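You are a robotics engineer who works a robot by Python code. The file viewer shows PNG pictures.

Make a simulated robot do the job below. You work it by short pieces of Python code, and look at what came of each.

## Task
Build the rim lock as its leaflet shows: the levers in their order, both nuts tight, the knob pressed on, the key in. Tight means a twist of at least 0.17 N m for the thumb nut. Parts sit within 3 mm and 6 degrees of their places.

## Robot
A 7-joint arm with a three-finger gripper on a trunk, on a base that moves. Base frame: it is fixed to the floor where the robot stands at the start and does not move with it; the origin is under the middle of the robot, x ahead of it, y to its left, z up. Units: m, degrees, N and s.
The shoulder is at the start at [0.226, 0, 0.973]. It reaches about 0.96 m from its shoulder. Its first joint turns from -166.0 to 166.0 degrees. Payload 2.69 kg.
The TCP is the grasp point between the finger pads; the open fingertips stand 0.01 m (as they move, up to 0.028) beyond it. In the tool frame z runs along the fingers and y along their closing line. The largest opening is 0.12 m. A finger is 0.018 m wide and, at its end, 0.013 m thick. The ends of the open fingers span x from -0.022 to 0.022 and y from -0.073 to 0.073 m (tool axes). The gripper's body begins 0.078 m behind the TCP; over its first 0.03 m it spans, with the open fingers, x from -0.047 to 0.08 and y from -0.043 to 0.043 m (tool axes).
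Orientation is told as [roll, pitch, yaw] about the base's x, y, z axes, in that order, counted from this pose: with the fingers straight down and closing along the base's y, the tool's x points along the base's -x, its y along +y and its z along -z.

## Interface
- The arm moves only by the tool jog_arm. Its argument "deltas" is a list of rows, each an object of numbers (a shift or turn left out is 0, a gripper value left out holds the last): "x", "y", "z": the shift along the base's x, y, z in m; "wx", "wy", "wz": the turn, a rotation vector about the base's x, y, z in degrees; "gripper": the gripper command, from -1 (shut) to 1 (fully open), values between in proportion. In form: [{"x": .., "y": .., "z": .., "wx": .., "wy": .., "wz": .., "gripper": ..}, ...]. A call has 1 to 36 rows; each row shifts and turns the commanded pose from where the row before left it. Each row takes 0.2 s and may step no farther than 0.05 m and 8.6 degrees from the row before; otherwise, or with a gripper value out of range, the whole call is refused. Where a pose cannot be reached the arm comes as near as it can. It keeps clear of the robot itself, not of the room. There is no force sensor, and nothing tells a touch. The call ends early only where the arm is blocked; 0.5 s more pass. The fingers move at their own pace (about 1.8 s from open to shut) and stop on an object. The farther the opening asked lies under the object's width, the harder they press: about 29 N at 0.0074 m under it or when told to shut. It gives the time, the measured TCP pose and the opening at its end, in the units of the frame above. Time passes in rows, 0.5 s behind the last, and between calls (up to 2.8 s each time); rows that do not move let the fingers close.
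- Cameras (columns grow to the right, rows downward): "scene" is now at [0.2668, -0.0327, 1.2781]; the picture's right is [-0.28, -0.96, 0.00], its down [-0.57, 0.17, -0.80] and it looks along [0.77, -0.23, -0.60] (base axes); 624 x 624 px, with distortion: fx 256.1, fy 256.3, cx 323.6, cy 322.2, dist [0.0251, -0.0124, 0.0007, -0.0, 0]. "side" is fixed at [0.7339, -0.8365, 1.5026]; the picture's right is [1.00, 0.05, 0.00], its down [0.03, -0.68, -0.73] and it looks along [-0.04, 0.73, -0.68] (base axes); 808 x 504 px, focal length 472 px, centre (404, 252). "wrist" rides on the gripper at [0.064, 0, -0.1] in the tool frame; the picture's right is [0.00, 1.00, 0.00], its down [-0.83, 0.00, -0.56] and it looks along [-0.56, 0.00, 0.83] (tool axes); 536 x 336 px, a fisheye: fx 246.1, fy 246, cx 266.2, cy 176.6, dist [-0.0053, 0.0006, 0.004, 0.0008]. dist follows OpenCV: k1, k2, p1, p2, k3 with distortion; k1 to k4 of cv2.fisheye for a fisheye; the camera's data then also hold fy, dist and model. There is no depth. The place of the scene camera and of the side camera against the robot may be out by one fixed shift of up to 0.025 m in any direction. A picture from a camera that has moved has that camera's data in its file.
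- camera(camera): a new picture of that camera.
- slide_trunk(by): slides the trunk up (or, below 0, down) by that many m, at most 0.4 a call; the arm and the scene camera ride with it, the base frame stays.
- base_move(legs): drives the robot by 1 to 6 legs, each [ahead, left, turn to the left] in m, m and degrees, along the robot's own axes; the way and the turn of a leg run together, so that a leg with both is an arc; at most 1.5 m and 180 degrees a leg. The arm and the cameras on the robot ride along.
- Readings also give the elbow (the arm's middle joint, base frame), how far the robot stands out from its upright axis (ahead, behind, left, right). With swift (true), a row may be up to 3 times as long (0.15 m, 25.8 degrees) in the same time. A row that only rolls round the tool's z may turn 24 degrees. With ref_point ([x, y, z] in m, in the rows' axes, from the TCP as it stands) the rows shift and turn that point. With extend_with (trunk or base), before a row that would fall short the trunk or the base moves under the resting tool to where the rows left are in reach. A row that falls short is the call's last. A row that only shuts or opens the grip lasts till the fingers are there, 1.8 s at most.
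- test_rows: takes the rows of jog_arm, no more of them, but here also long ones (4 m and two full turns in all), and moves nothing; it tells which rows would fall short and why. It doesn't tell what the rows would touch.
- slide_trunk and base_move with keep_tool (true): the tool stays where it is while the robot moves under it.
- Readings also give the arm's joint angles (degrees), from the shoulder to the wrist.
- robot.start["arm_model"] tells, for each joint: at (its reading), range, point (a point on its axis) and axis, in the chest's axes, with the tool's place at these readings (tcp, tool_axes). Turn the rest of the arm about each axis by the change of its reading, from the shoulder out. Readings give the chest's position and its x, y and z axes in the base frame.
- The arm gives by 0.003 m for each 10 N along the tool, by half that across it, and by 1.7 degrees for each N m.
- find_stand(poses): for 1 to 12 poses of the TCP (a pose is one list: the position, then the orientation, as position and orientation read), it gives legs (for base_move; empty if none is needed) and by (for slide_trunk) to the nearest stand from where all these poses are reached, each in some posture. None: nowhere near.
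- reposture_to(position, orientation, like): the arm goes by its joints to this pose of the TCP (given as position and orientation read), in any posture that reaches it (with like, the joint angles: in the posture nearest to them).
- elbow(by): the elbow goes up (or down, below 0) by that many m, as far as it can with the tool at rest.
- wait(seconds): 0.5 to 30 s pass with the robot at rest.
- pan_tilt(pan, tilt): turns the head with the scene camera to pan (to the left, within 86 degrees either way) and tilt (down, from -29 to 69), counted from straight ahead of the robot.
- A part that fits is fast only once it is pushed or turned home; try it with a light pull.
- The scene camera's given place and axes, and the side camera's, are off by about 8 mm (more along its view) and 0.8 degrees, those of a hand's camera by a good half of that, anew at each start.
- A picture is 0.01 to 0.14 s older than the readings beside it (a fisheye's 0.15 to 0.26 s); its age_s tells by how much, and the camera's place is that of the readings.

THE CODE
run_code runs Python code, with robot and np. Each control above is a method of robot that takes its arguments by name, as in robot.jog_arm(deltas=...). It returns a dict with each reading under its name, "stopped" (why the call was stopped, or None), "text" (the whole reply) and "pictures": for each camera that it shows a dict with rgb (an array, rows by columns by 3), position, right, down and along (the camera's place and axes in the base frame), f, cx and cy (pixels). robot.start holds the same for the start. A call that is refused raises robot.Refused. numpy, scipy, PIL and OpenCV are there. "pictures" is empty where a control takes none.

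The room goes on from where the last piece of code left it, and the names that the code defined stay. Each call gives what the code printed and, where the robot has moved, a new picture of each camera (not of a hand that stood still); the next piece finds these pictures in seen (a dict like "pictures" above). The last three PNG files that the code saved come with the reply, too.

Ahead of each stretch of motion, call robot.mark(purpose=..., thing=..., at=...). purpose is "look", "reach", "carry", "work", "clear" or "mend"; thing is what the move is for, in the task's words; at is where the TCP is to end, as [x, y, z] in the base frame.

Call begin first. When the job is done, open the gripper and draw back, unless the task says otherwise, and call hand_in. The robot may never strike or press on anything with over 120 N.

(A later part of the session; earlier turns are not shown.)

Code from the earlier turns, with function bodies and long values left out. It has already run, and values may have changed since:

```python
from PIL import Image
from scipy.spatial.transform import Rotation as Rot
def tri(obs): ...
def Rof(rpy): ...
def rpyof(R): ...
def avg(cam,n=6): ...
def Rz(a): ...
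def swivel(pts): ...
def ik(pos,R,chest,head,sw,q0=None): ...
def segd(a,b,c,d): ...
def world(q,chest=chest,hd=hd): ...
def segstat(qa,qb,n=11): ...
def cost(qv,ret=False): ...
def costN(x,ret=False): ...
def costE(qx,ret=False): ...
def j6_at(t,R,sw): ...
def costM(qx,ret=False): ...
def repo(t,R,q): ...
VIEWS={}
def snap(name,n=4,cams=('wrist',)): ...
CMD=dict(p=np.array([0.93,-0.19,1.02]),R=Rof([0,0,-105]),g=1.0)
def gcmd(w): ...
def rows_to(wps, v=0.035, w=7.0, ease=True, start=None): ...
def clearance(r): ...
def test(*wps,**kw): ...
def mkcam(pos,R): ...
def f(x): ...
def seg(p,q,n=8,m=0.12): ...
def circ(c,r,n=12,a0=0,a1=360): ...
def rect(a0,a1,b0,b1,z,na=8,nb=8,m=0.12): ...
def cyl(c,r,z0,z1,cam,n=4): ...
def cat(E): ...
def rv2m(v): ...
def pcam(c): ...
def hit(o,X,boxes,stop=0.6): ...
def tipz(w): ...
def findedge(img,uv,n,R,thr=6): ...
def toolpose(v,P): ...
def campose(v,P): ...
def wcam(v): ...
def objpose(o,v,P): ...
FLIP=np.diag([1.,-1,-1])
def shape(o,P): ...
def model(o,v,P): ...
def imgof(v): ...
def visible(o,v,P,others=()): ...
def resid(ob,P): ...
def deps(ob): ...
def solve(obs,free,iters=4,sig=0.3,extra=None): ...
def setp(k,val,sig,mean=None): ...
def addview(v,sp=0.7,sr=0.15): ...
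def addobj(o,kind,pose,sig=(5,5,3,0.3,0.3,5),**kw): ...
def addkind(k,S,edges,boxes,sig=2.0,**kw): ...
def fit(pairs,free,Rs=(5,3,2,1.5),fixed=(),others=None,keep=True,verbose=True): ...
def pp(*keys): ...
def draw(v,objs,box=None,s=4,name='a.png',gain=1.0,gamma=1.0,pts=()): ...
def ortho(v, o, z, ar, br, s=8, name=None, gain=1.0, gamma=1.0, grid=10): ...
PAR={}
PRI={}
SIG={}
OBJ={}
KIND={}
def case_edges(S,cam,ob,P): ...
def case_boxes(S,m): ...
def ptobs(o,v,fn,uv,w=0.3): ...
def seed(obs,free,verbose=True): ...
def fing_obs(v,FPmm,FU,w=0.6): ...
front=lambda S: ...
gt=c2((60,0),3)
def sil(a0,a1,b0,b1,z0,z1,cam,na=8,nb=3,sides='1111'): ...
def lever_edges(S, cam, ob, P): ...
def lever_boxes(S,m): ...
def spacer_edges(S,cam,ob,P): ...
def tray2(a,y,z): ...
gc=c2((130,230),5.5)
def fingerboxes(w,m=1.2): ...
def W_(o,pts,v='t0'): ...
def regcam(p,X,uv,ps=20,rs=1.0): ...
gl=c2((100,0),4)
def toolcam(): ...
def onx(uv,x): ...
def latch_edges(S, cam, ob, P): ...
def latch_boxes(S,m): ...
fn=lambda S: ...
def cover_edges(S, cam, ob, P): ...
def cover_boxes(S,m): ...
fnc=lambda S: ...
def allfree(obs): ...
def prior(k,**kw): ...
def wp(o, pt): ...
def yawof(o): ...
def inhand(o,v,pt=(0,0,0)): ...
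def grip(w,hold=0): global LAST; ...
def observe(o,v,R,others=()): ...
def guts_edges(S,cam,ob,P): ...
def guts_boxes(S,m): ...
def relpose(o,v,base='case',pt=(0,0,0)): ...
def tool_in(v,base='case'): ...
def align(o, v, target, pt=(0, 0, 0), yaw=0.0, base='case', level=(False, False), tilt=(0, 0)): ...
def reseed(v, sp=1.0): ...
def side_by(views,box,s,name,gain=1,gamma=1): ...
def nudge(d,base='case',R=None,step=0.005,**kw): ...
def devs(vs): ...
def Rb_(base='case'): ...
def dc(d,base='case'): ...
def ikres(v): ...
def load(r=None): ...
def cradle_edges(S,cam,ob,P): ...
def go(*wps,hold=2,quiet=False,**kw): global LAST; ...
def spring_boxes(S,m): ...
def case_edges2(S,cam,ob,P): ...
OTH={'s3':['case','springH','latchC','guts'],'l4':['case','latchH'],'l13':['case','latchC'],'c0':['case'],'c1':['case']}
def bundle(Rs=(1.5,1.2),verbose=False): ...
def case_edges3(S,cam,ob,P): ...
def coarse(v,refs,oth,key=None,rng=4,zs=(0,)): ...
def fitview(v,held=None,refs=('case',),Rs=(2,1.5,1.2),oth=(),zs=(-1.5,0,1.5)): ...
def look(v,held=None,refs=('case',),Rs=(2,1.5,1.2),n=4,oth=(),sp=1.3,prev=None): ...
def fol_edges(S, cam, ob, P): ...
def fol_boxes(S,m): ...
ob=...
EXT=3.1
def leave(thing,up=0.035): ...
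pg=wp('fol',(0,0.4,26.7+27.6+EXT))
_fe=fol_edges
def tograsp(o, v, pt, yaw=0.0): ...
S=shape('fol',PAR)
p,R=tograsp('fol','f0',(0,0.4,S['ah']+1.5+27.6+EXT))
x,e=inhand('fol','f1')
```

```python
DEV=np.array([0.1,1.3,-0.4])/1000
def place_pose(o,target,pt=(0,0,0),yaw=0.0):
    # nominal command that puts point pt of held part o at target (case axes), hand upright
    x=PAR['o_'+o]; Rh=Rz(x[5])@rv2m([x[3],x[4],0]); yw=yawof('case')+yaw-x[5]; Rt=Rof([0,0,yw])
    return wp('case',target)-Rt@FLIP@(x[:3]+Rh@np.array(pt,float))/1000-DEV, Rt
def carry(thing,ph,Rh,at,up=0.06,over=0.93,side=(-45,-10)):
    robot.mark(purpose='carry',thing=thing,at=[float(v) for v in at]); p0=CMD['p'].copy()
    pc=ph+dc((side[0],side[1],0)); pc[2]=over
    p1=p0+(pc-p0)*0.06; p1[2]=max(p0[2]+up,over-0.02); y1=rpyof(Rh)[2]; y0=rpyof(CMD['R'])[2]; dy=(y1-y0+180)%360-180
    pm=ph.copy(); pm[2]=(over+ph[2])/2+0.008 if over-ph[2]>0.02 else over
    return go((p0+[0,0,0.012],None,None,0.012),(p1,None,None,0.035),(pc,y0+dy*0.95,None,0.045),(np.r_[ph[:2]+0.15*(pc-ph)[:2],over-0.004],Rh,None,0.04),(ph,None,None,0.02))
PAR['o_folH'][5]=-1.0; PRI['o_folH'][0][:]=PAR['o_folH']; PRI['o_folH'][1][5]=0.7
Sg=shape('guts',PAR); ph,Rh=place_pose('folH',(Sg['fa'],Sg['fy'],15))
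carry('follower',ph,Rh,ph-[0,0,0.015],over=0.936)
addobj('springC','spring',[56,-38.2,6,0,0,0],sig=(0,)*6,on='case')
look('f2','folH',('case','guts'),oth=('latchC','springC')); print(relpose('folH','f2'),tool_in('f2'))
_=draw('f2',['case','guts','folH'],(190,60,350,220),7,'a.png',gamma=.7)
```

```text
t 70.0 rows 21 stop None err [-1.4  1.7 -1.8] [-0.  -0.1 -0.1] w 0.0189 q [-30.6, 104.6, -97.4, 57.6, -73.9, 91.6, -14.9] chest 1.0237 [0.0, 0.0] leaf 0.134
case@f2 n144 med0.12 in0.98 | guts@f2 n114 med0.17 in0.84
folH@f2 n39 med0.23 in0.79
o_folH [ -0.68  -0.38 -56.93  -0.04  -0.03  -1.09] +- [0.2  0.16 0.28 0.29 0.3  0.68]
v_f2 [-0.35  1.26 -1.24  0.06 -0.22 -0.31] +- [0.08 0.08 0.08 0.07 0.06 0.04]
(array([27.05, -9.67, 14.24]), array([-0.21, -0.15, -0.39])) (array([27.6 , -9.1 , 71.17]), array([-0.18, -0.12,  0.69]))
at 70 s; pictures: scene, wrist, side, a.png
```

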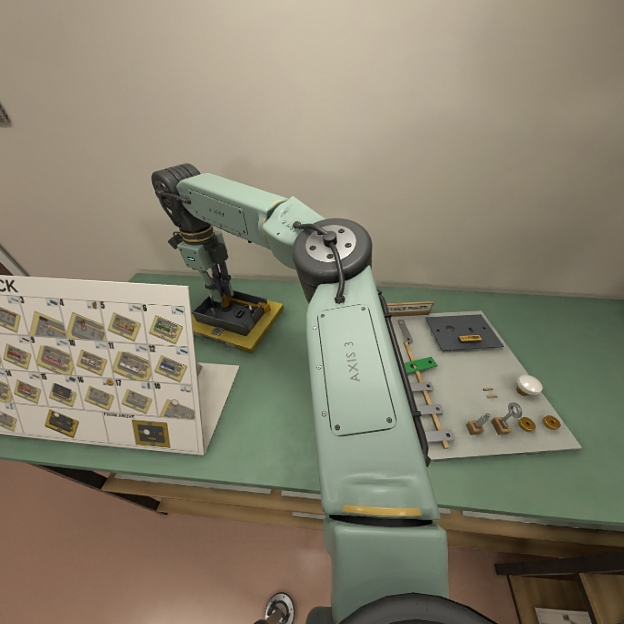

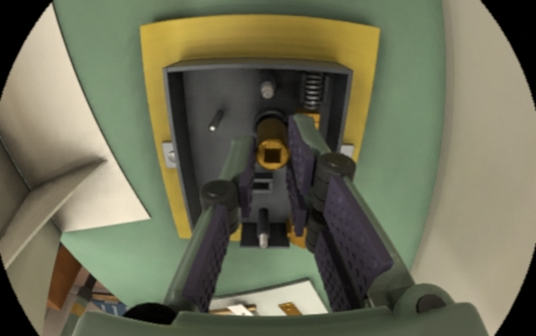

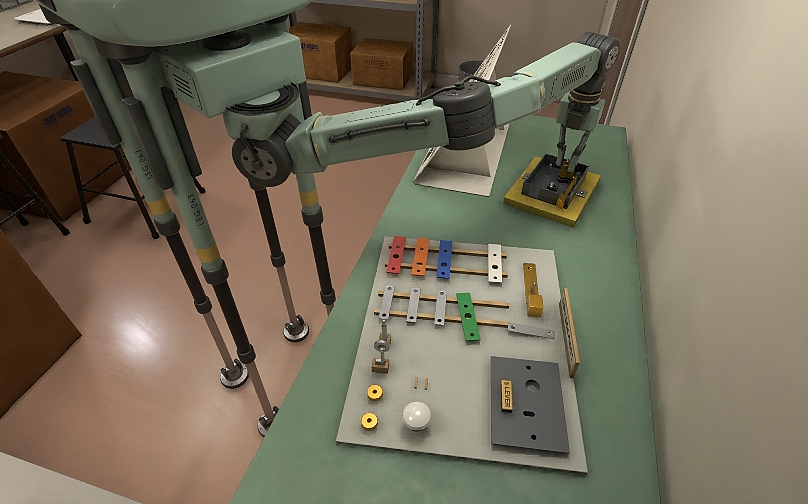

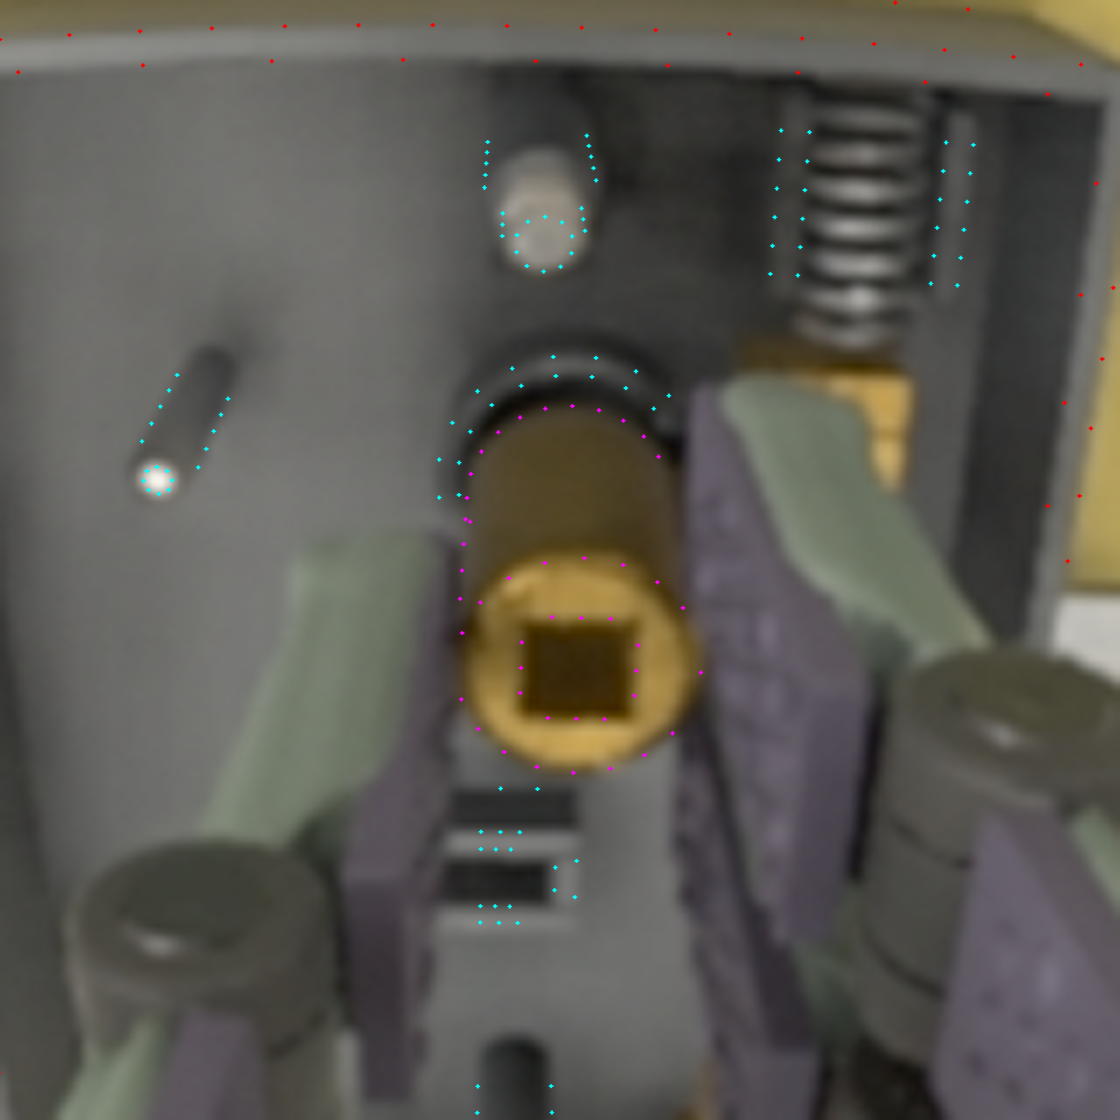

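```python
p,R=align('folH','f2',(27.07,-10.0,6.5),yaw=None)
go((p+[0,0,0.004],R,None,0.004),(p,None,None,0.004)); look('f3','folH',('case','guts'),oth=('latchC','springC')); x,e=relpose('folH','f3'); print(x,e,tool_in('f3'))
if x[2]<8:
    go((CMD['p']+[0,0,-(x[2]+0.2)/1000],None,None,0.004)); look('f4','folH',('case','guts'),oth=('latchC','springC')); print(relpose('folH','f4'),tool_in('f4'))
```

```text
t 70.9 rows 4 stop None err [ 0.2  1.1 -0.6] [-0.  -0.1 -0.1] w 0.0189 q [-30.6, 103.9, -97.7, 57.7, -74.2, 91.1, -14.9] chest 1.0237 [0.0, 0.0] leaf 0.133
case@f3 n140 med0.11 in0.99 | guts@f3 n114 med0.16 in0.87
folH@f3 n34 med0.19 in0.85
o_folH [ -0.88  -0.36 -56.94  -0.03   0.05  -1.04] +- [0.27 0.17 0.28 0.31 0.39 0.67]
v_f3 [ 0.19  1.39 -1.55  0.03 -0.09 -0.28] +- [0.07 0.07 0.07 0.06 0.06 0.04]
[ 27.16 -10.29   6.18] [-0.1   0.01 -0.32] (array([28.  , -9.84, 63.12]), array([-0.07, -0.03,  0.72]))
t 71.8 rows 4 stop None err [ 0.4  1.8 -0. ] [-0.  -0.1 -0.1] w 0.0189 q [-30.5, 103.6, -97.9, 58.1, -74.4, 90.6, -14.7] chest 1.0237 [-0.0001, 0.0] leaf 0.133
case@f4 n139 med0.11 in0.97 | guts@f4 n107 med0.15 in0.87
folH@f4 n37 med0.19 in0.86
o_folH [ -0.96  -0.43 -56.92  -0.14   0.2   -1.04] +- [0.27 0.19 0.28 0.33 0.38 0.67]
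v_f4 [-0.01  1.36 -0.02  0.09 -0.22 -0.32] +- [0.06 0.06 0.07 0.06 0.05 0.04]
(array([ 27.06, -10.27,   1.34]), array([-0.29,  0.06, -0.36])) (array([27.88, -9.68, 58.27]), array([-0.15, -0.14,  0.68]))
at 72 s; pictures: scene, wrist, side
```

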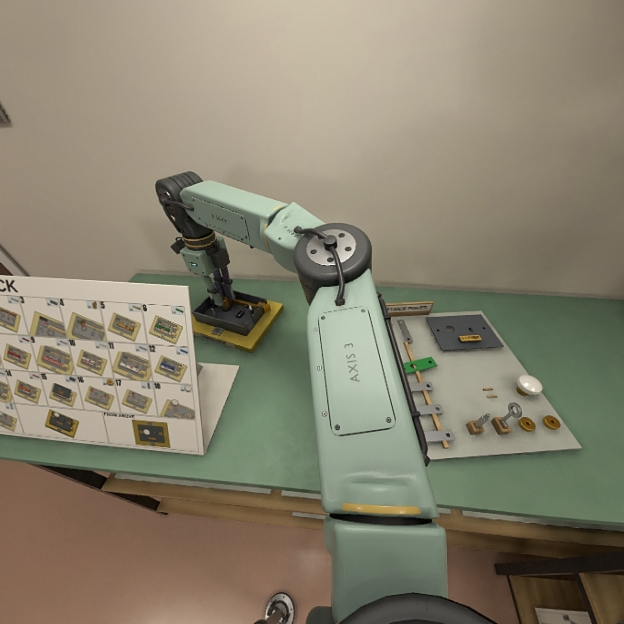

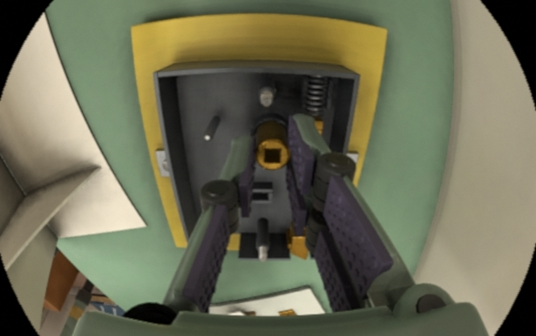

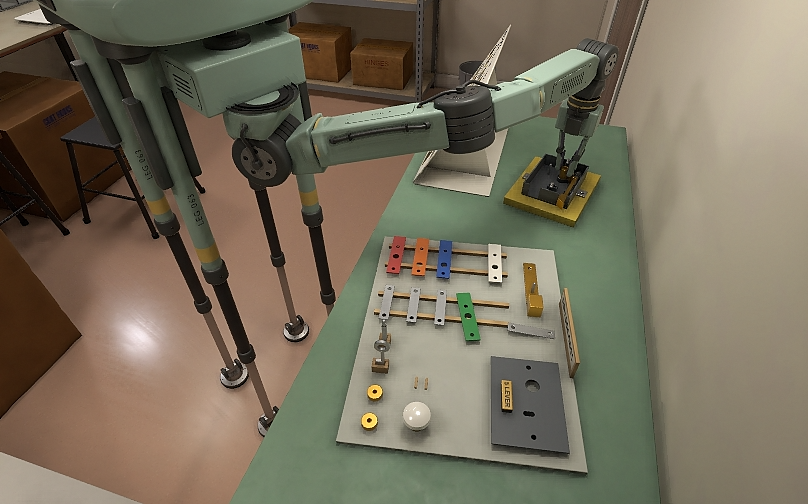

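```python
robot.mark(purpose='clear',thing='follower',at=[float(v) for v in CMD['p']])
grip(0.028,hold=1); look('f5',None,('case','guts'),oth=('latchC','springC'))
addobj('folC','fol',[27.06,-10.2,1.3,0,0,0],sig=(1,1,.7,.2,.2,4),on='case',fm=0.5)
fit([('folC','f5')],['o_folC'],Rs=(2,1.5,1.2),keep=False); pp('o_folC')
draw('f5',['folC'],(210,90,340,200),7,'b.png',gamma=.7)
def bolt_edges(S,cam,ob,P):  # origin: pivot hole, underside
    D=P['s_lever'][0]
    E=sil(S['h1']+8,S['tail'],-S['w'],S['w'],0,S['t'],cam,18,5,'1101')+[circ((0,0,S['t']),S['r'],10)]
    E+=sil(S['h0'],S['h1'],-S['w'],S['w'],0,S['hh'],cam,7,5,'1110')+[seg((S['h1'],-S['w'],z),(S['h1'],S['w'],z),5,.2) for z in (S['t'],S['hh'])]
    E+=[seg((S['h1'],s*S['w'],S['t']+2),(S['h1'],s*S['w'],S['hh']),4,.15) for s in (1,-1)]
    E+=cyl((-D,0),S['pr'],S['t']+2,S['ph']-4,cam,5)+[circ((-D,0,S['ph']),S['pt'],8)]
    return E
def bolt_boxes(S,m): return [tuple(np.array(b)+np.array([-m,m]*3)) for b in [(S['h1'],S['tail'],-S['w'],S['w'],0,S['t']),(S['h0'],S['h1'],-S['w'],S['w'],0,S['hh'])]]+([(-65-3-m,-65+3+m,-3-m,3+m,0,S['ph']+m)] if m>0 else [])
addkind('bolt',dict(tail=15,w=(12,.5),t=(4,.7),r=(3.3,.4),h1=-90,h0=-118,hh=(20,2),pr=(2.75,.3),ph=(29,1),pt=(1.25,.3)),bolt_edges,bolt_boxes,sig=3,deps=['s_lever'])
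addobj('bolt','bolt',[970.5,-149,807.2,0,0,85.6],sig=(5,5,0.7,.1,.1,3),fm=0.5)
fn=lambda S:[(0,0,S['t']),(S['tail'],S['w'],S['t']),(S['tail'],-S['w'],S['t']),(S['h0'],S['w'],S['hh']),(S['h0'],-S['w'],S['hh']),(S['h1'],-S['w'],S['hh']),(-65,0,S['ph'])]
ob=[ptobs('bolt','t0',fn,[gt(*u) for u in [(698,136),(663,105),(724,98),(715,432),(770,426),(764,360),(729,303)]],1),ptobs('bolt','c0',fn,[gc(*u) for u in [(912,108),(859,88),(941,64),(1000,374),(1068,357),(1052,320),(990,290)]],.7)]
seed(ob,['o_bolt','s_bolt']); fit([('bolt','t0'),('bolt','c0')],['o_bolt','s_bolt'],Rs=(1.5,1.2,1.2)); pp('o_bolt','s_bolt'); print(SIG['s_bolt'])
_=draw('t0',['bolt'],(260,20,340,160),7,'a.png')
```

```text
t 72.6 grip 0.028 None err [ 0.1  1.9 -0.3]
case@f5 n140 med0.11 in0.97 | guts@f5 n141 med0.16 in0.84
v_f5 [-0.32  1.43 -0.33  0.08 -0.18 -0.31] +- [0.06 0.06 0.07 0.06 0.05 0.03]
folC@f5 n44 med0.22 in0.84
o_folC [ 27.44 -10.77   1.63   0.06  -0.04  -0.15] +- [0.3  0.13 0.53 0.19 0.19 1.04]
[4.1, 4.2]
bolt@t0 n97 med0.17 in0.94 | bolt@c0 n99 med0.10 in0.88
o_bolt [ 970.91 -148.45  807.74    0.01    0.03   85.53] +- [0.1  0.18 0.28 0.1  0.1  0.1 ]
s_bolt {'tail': 14.29, 'w': 11.52, 't': 3.86, 'r': 3.33, 'h1': -92.6, 'h0': -117.04, 'hh': 22.21, 'pr': 3.01, 'ph': 28.9, 'pt': 1.28}
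[0.2851 0.0741 0.3913 0.1444 0.3155 2.4639 0.8523 0.1307 0.4784 0.1596]
at 73 s; pictures: scene, wrist, side, b.png, a.png
```

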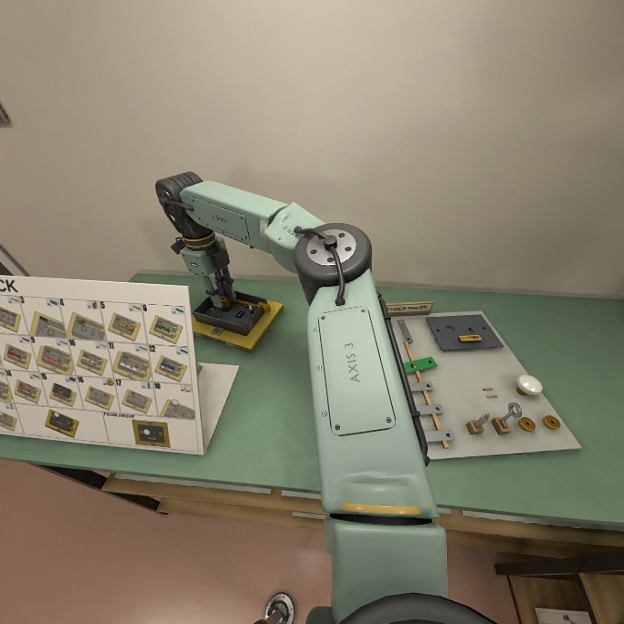

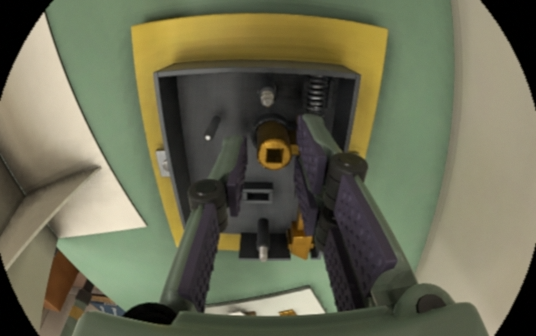

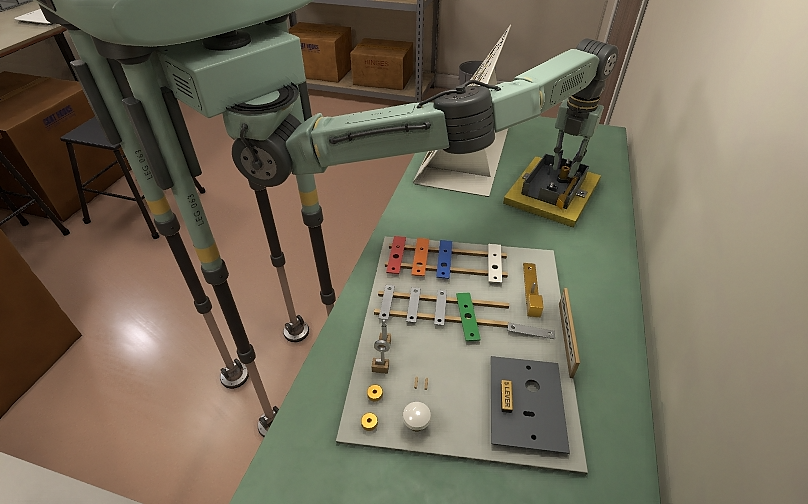

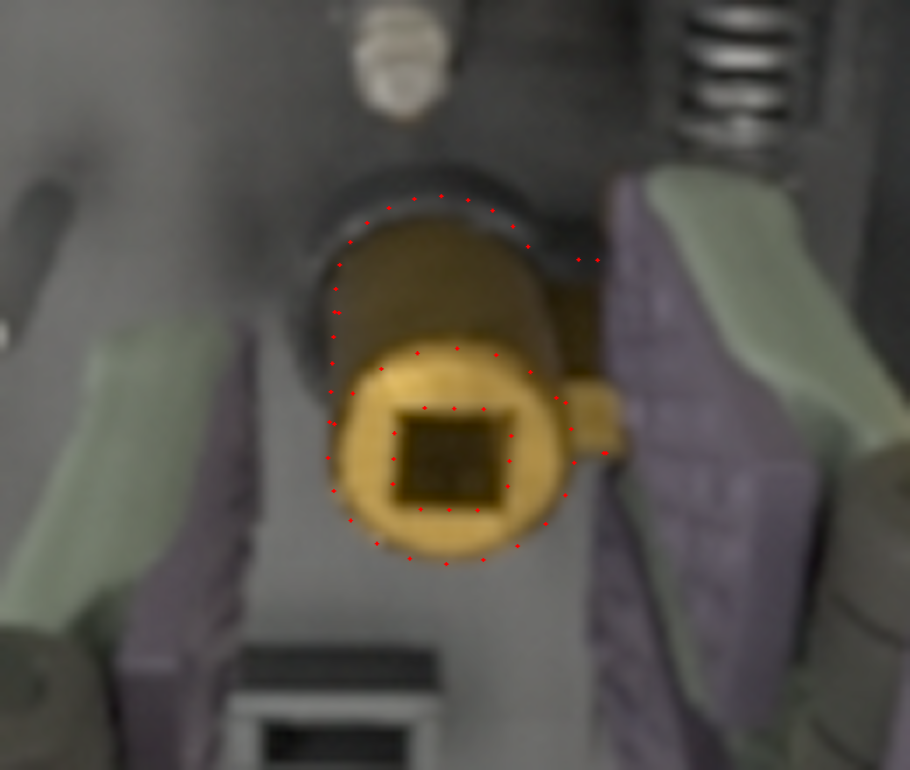

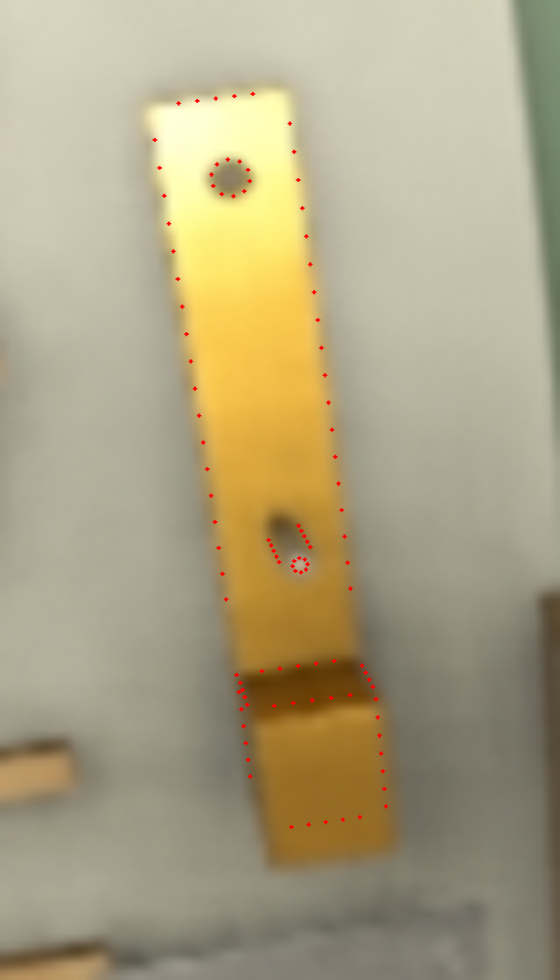

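```python
PAR['s_bolt'][KIND['bolt']['names'].index('h0')]=-124; prior('bolt',h0=(-124,2))
fit([('bolt','t0'),('bolt','c0')],['o_bolt','s_bolt'],Rs=(2,1.2,1.2)); pp('o_bolt','s_bolt')
w0=wcam('t0'); w1=wcam('c0')
for a,b in [((834,317),(1146,204)),((872,347),(1176,316))]:
    X,e=tri([(w0,gt(*a)),(w1,gc(*b))]); t,R=objpose('bolt','t0',PAR); print('sign',(X*1000-t)@R,e)
leave('follower',0.034)
S=shape('bolt',PAR); pg=wp('bolt',(-105,0,S['hh']-7.5+27.8+EXT))
robot.mark(purpose='reach',thing='dead bolt',at=[float(v) for v in pg])
go((wp('case',(-50,-5,98)),-116,gcmd(0.034),0.04),(pg+dc((50,0,45),'bolt'),-97,None,0.045),(pg+[0,0,0.016],yawof('bolt'),None,0.025))
look('b0',None,('white','bolt','cover','green')); print(inhand('bolt','b0',(-105,0,S['hh'])))
_=draw('b0',['bolt','white','cover','green'],(110,0,400,260),4.5,'a.png')
```

```text
bolt@t0 n106 med0.16 in0.96 | bolt@c0 n102 med0.12 in0.89
o_bolt [ 970.92 -148.45  807.83    0.01    0.04   85.5 ] +- [0.1  0.18 0.28 0.1  0.09 0.09]
s_bolt {'tail': 14.32, 'w': 11.53, 't': 3.71, 'r': 3.33, 'h1': -92.78, 'h0': -123.34, 'hh': 26.41, 'pr': 3.01, 'ph': 28.82, 'pt': 1.28}
sign [-87.2136 -50.0573   0.0623] [0.024747393474222144, 0.018687853141192985]
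sign [-85.0483 -52.2177  44.8765] [1.0328182410937636, 0.7327609736578753]
t 76.5 rows 15 stop None err [-0.1  1.2 -3.5] [ 0.2 -0.1 -0.1] w 0.0341 q [28.5, 103.4, -90.0, 95.6, -76.5, 88.6, -59.1] chest 1.0233 [0.0001, 0.0] leaf 0.375
white@b0 n36 med0.29 in0.81 | bolt@b0 n78 med0.15 in0.85 | cover@b0 n48 med0.10 in0.98 | green@b0 n86 med0.12 in0.97
v_b0 [ 0.01  2.67 -2.    0.16  0.19 -0.11] +- [0.08 0.08 0.16 0.05 0.07 0.02]
(array([ -2.77,  -0.33, -37.39]), array([-0.19,  0.18,  0.11]))
at 77 s; pictures: scene, wrist, side, a.png
```

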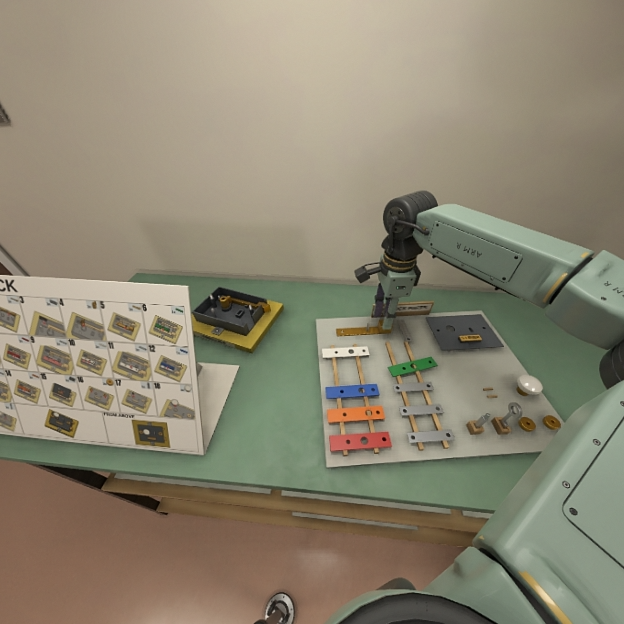

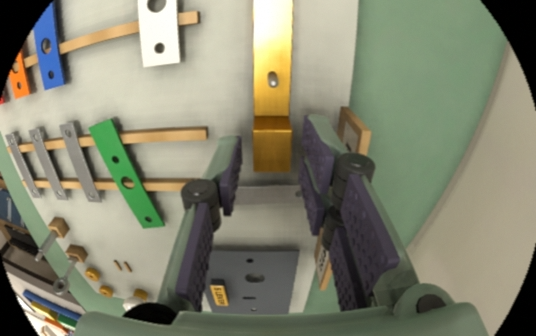

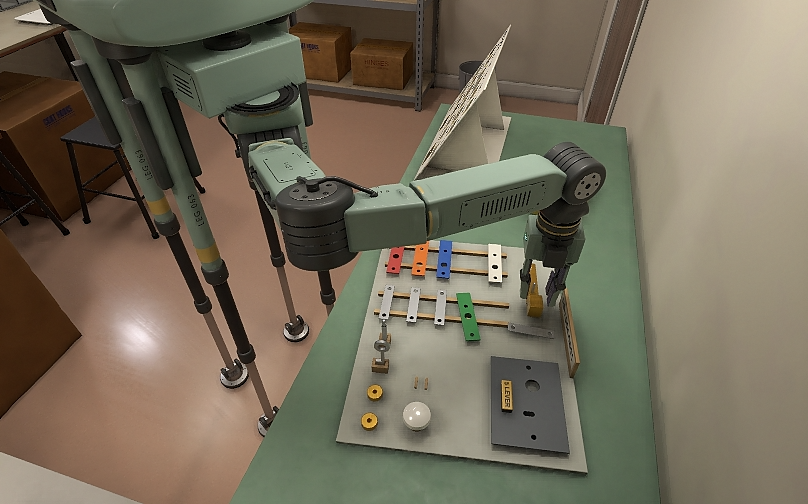

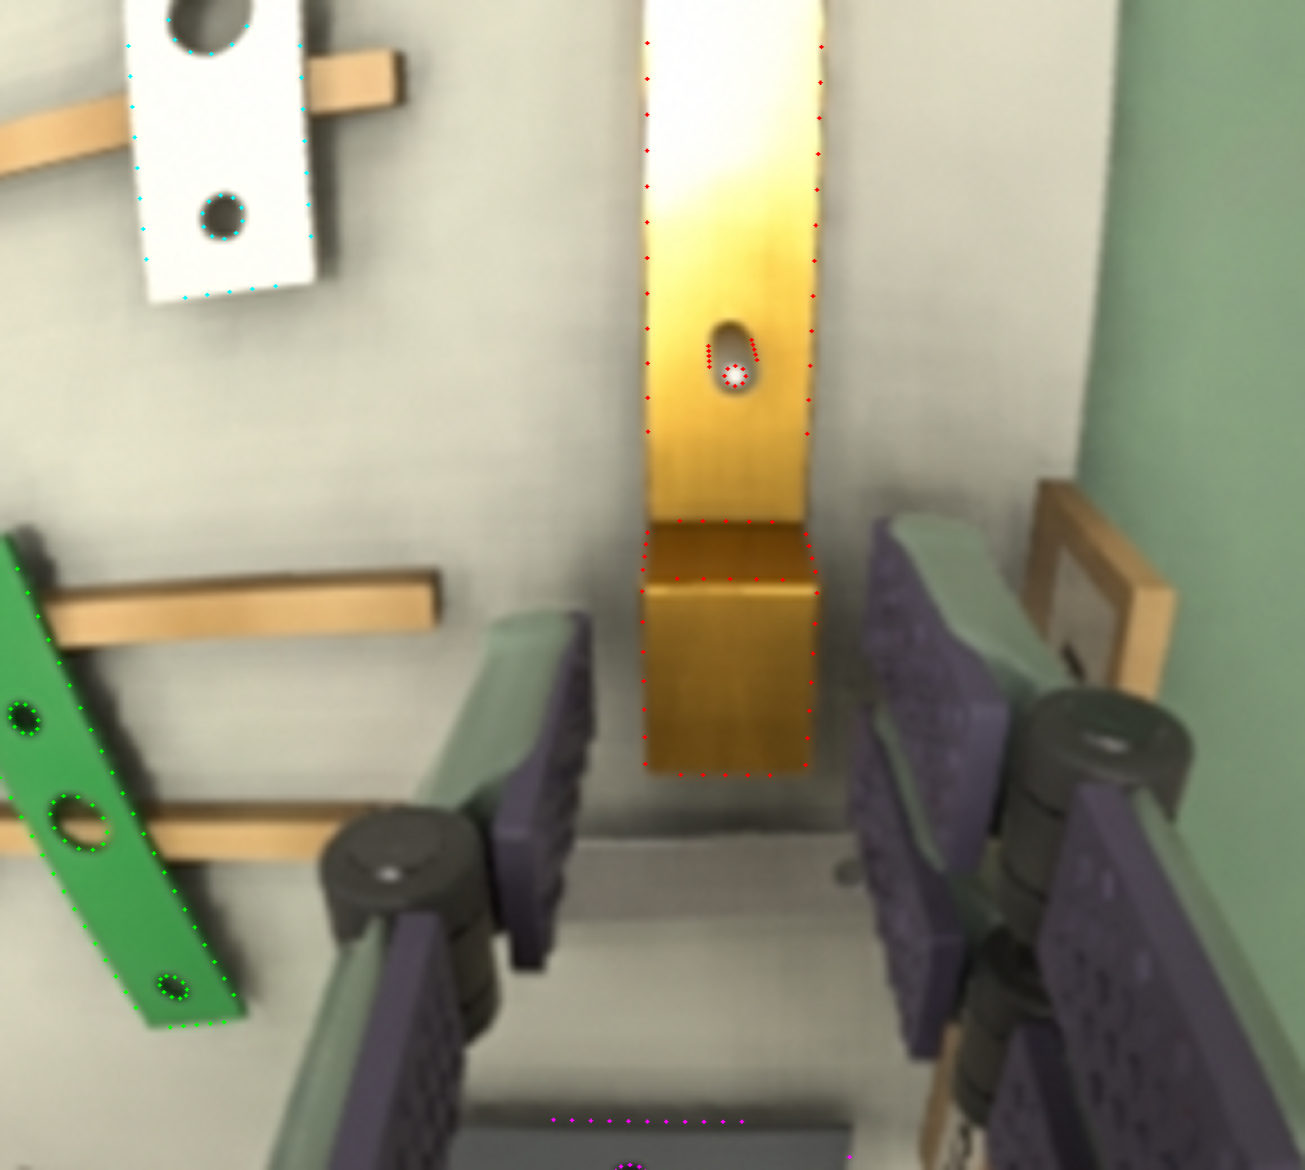

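```python
prior('bolt',hh=(26,3))
fit([('bolt','t0'),('bolt','c0'),('bolt','b0')],['o_bolt','s_bolt'],Rs=(2,1.2)); fr=bundle(); pp('he','v_b0','v_t0','o_bolt','s_bolt','s_lever','o_white','o_green','o_cover','o_cradle','o_fol','o_case')
S=shape('bolt',PAR)
p,R=tograsp('bolt','b0',(-105.5,0,S['hh']-7.5+27.8+EXT))
go((p+[0,0,0.007],R,None,0.008),(p,None,None,0.007),hold=1); grip(0.015,hold=1)
look('b1',None,('white','cover','green')); x,e=inhand('bolt','b1'); print(x,e)
addobj('boltH','bolt',[x[0],0,x[2],0,0,0],sig=(1,.4,.3,.4,.2,1),held=True,fm=0.3)
fit([('boltH','b1')],['o_boltH'],Rs=(2,1.5,1.2),keep=False); pp('o_boltH')
_=draw('b1',['boltH'],(210,0,340,200),6,'a.png',gamma=.8)
```

```text
bolt@t0 n106 med0.15 in0.96 | bolt@c0 n102 med0.11 in0.87 | bolt@b0 n78 med0.12 in0.92
he [ 1.65 -4.82  3.24 -0.56 -0.23 -0.69] +- [0.27 0.31 0.35 0.08 0.06 0.06]
v_b0 [-0.    2.06 -2.16  0.11  0.17 -0.1 ] +- [0.31 0.34 0.36 0.1  0.12 0.07]
v_t0 [ 0.26  1.1   0.37  0.04  0.14 -0.1 ] +- [0.44 0.41 0.39 0.07 0.09 0.06]
o_bolt [ 971.07 -149.23  807.31    0.03    0.01   85.51] +- [0.36 0.44 0.44 0.09 0.09 0.09]
s_bolt {'tail': 14.34, 'w': 11.5, 't': 3.83, 'r': 3.34, 'h1': -92.75, 'h0': -122.17, 'hh': 28.35, 'pr': 2.93, 'ph': 29.02, 'pt': 1.15}
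s_lever {'D': 64.88, 'e': 10.95, 'tail': 33.07, 'w': 12.72, 't': 0.56, 'r': 3.33, 'R': 6.4, 'red': 29.09, 'orange': 47.1, 'blue': 41.24, 'white': 34.82, 'green': 23.11}
o_white [ 902.99 -121.33  817.67    0.09    0.03   85.54] +- [0.38 0.42 0.41 0.15 0.13 0.13]
o_green [ 837.6  -261.14  817.77   -0.09    0.07   96.93] +- [0.37 0.41 0.37 0.13 0.1  0.1 ]
o_cover [ 923.17 -446.8   817.85    0.01    0.03   85.69] +- [0.41 0.41 0.39 0.1  0.08 0.08]
o_cradle [ 759.49 -419.31  807.36    0.      0.     85.68] +- [0.42 0.46 0.39 0.   0.   0.32]
o_fol [ 755.03 -348.66  807.84   -0.     -0.07   86.89] +- [0.4  0.42 0.4  0.09 0.09 0.2 ]
o_case [1067.1   125.85  823.13    0.02   -0.05   60.89] +- [0.4  0.45 0.46 0.08 0.06 0.06]
t 77.3 rows 3 stop None err [ 0.5  1.1 -3.9] [ 0.2 -0.1 -0.2] w 0.0341 q [28.7, 102.6, -91.0, 95.8, -77.5, 87.7, -59.3] chest 1.0233 [0.0, 0.0] leaf 0.375
t 78.5 grip 0.024 None err [-0.6  2.6 -2.3]
white@b1 n34 med0.21 in0.97 | cover@b1 n49 med0.18 in0.96 | green@b1 n86 med0.10 in0.97
v_b1 [ 0.07  3.05 -2.03 -0.02  0.18 -0.16] +- [0.11 0.13 0.3  0.1  0.09 0.05]
[104.53  -0.02 -51.82] [-0.15 -0.03  0.06]
boltH@b1 n75 med0.19 in0.93
o_boltH [104.71   0.27 -51.94  -0.16  -0.17   0.22] +- [0.11 0.11 0.25 0.22 0.14 0.11]
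at 79 s; pictures: scene, wrist, side, a.png
```

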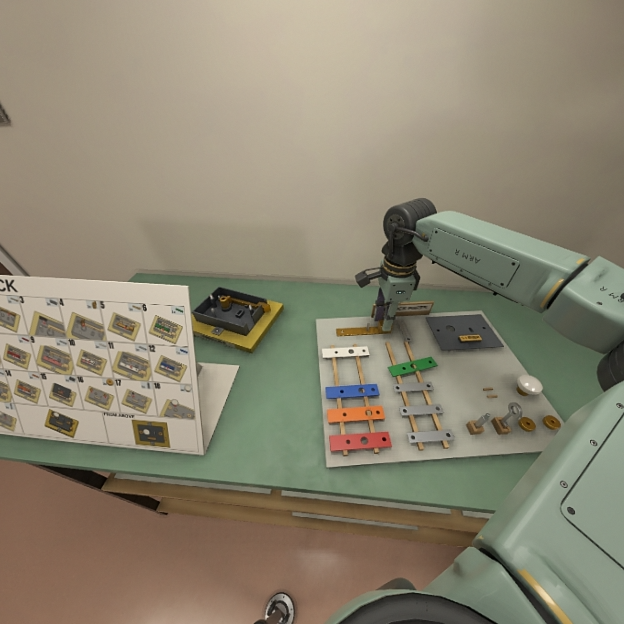

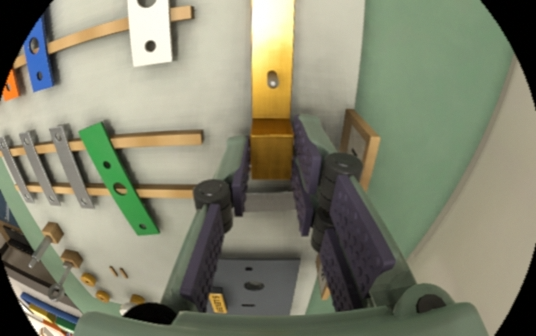

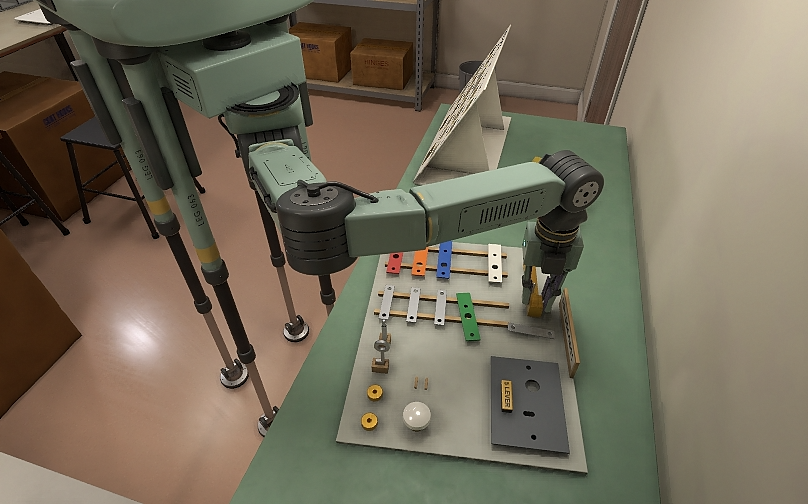

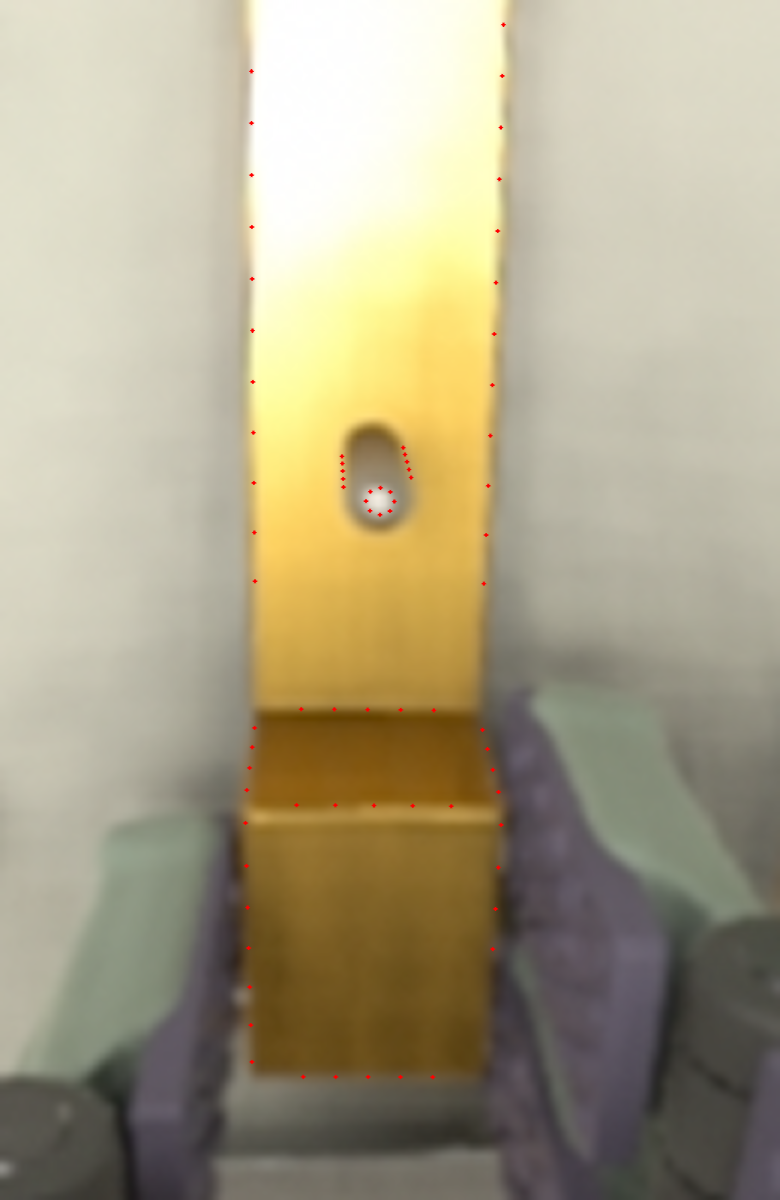

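```python
import inspect
for k in KIND: print(k, dict(zip(KIND[k]['names'],PAR['s_'+k].round(2))))
print(OBJ if 'OBJ' in globals() else None)
for k in PAR:
    if k.startswith('o_'): print(k,PAR[k].round(2))
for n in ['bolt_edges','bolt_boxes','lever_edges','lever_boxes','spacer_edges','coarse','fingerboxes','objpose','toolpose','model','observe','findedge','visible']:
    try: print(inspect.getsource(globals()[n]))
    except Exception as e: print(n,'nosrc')
draw('b1',['boltH'],s=2,name='a.png')
Image.fromarray(VIEWS['f5']['rgb']).resize((1072,672)).save('b.png')
Image.fromarray(seen['side']['rgb']).save('c.png') if 'side' in seen else None
```

```text
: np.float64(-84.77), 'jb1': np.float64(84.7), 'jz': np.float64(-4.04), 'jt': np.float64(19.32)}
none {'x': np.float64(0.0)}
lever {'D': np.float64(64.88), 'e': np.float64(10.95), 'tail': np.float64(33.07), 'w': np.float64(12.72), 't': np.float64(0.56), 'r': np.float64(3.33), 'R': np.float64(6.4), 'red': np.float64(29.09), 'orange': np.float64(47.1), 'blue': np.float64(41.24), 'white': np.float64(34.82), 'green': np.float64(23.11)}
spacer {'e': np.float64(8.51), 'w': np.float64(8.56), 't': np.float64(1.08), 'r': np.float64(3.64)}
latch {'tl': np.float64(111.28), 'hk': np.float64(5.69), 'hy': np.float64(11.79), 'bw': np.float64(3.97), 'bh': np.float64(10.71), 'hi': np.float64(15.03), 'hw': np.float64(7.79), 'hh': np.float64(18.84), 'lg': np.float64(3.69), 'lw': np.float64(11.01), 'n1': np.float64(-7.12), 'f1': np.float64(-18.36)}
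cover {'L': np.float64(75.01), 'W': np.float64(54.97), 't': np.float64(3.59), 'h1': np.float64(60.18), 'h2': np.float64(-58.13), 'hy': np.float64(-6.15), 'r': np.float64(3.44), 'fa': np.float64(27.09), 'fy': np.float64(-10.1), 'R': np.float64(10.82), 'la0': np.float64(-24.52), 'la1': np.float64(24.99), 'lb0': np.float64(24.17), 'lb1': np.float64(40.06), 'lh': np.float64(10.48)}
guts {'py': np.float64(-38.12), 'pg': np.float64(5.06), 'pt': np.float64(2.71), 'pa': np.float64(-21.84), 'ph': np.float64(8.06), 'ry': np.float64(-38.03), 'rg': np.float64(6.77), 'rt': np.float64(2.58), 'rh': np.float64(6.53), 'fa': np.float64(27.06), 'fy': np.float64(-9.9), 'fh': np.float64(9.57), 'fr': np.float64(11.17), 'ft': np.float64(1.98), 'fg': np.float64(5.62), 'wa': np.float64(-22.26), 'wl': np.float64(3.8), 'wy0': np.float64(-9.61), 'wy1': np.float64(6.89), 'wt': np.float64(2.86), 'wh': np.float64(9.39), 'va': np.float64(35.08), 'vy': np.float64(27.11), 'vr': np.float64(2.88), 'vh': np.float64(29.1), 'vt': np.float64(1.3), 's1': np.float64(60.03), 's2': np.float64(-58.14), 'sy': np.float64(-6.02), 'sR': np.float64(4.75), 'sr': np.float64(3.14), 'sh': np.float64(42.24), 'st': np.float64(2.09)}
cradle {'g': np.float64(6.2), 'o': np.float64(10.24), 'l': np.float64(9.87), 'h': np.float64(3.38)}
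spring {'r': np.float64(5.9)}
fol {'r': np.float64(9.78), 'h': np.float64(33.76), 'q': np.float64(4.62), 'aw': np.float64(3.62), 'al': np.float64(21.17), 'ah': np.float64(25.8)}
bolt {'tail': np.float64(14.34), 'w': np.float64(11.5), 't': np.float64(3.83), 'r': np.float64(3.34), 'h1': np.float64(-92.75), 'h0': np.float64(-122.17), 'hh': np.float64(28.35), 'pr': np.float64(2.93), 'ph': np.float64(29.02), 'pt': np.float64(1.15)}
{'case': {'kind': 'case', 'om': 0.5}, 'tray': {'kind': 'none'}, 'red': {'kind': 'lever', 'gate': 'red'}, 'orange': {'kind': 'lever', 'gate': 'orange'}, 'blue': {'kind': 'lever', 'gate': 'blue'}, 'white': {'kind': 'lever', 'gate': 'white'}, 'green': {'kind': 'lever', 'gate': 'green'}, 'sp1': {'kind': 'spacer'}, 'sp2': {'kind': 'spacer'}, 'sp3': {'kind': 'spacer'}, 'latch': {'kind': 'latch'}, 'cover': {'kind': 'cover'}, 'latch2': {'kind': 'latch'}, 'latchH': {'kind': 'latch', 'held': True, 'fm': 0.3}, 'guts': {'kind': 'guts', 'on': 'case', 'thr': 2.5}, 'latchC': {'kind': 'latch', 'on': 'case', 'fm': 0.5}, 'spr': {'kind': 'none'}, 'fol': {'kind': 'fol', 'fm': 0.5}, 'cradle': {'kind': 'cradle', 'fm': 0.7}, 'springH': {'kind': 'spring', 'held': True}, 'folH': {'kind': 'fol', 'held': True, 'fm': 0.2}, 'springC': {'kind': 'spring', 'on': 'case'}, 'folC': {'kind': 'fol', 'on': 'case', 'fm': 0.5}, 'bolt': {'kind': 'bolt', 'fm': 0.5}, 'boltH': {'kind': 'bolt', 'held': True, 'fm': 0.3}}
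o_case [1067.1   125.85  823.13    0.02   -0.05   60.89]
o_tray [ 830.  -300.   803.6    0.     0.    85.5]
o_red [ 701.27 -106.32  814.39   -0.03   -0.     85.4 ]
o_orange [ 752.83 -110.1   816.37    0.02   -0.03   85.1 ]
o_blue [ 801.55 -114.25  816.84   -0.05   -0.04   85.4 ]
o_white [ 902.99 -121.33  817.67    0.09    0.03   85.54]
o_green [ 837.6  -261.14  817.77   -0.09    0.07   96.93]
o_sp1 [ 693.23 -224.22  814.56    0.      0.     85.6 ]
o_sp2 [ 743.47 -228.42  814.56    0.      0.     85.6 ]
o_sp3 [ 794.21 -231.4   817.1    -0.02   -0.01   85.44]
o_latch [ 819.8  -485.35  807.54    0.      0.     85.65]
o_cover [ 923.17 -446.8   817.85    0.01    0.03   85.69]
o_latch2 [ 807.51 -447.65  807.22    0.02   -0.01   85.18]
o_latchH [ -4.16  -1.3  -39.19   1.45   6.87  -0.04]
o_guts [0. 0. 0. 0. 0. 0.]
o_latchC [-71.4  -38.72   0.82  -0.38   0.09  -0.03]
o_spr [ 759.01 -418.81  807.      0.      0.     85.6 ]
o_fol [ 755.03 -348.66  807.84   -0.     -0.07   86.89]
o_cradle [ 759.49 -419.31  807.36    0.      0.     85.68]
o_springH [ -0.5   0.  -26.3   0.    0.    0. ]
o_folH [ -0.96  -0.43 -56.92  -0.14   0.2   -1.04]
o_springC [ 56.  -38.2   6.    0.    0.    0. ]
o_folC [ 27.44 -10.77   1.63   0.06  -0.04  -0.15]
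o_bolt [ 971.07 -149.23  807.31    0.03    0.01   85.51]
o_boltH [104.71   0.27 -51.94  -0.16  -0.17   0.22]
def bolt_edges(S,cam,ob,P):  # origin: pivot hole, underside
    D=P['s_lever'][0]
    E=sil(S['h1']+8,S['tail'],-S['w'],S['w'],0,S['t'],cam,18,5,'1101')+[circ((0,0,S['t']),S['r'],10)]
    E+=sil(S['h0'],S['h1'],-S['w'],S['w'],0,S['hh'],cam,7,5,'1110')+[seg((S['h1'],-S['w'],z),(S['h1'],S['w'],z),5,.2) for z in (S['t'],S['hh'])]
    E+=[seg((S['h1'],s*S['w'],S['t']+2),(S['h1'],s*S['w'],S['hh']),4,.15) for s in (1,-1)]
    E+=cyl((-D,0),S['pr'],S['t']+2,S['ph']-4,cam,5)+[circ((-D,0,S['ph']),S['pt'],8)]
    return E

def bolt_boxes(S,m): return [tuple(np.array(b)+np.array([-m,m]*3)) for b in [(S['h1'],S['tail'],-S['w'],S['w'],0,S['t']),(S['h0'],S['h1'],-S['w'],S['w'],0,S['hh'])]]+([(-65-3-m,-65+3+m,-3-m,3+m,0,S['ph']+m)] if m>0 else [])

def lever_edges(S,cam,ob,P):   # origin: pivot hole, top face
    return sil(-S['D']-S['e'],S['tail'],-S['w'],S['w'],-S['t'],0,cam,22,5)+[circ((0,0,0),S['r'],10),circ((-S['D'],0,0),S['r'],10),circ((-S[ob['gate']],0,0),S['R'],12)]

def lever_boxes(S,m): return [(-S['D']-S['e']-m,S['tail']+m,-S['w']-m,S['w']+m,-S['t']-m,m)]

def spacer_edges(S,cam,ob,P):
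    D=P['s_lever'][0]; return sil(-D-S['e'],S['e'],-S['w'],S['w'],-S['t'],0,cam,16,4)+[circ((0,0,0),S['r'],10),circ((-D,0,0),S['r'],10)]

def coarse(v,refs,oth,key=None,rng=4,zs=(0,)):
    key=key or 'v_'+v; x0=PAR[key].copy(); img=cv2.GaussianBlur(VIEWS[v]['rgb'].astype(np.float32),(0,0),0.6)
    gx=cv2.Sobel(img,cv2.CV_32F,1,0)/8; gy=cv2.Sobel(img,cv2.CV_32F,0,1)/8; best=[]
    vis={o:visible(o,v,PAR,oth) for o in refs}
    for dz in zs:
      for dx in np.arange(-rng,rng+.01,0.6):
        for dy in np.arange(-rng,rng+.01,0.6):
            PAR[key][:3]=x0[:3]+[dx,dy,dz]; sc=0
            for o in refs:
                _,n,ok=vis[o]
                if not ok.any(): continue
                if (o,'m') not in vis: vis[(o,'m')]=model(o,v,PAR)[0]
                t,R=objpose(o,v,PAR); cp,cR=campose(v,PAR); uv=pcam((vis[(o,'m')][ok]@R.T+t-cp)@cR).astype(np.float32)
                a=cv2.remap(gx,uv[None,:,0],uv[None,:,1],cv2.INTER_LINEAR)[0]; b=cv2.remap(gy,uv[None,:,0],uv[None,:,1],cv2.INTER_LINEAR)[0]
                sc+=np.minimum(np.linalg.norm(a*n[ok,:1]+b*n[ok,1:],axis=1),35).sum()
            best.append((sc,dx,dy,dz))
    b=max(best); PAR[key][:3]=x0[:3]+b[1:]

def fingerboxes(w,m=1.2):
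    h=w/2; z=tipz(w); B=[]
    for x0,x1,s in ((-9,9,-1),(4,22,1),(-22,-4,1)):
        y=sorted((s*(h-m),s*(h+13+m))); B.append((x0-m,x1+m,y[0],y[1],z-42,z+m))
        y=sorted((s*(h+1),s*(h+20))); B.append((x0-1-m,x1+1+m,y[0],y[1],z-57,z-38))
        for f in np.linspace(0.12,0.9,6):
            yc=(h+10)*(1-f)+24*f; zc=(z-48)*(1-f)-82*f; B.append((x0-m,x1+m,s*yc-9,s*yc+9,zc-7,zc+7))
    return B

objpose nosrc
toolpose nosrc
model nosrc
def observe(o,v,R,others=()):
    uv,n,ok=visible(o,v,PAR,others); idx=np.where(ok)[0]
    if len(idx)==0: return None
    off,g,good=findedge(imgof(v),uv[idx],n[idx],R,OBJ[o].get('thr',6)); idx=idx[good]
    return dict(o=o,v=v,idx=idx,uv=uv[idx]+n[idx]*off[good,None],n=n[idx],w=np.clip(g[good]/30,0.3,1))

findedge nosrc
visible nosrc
at 79 s; pictures: a.png, b.png, c.png
```

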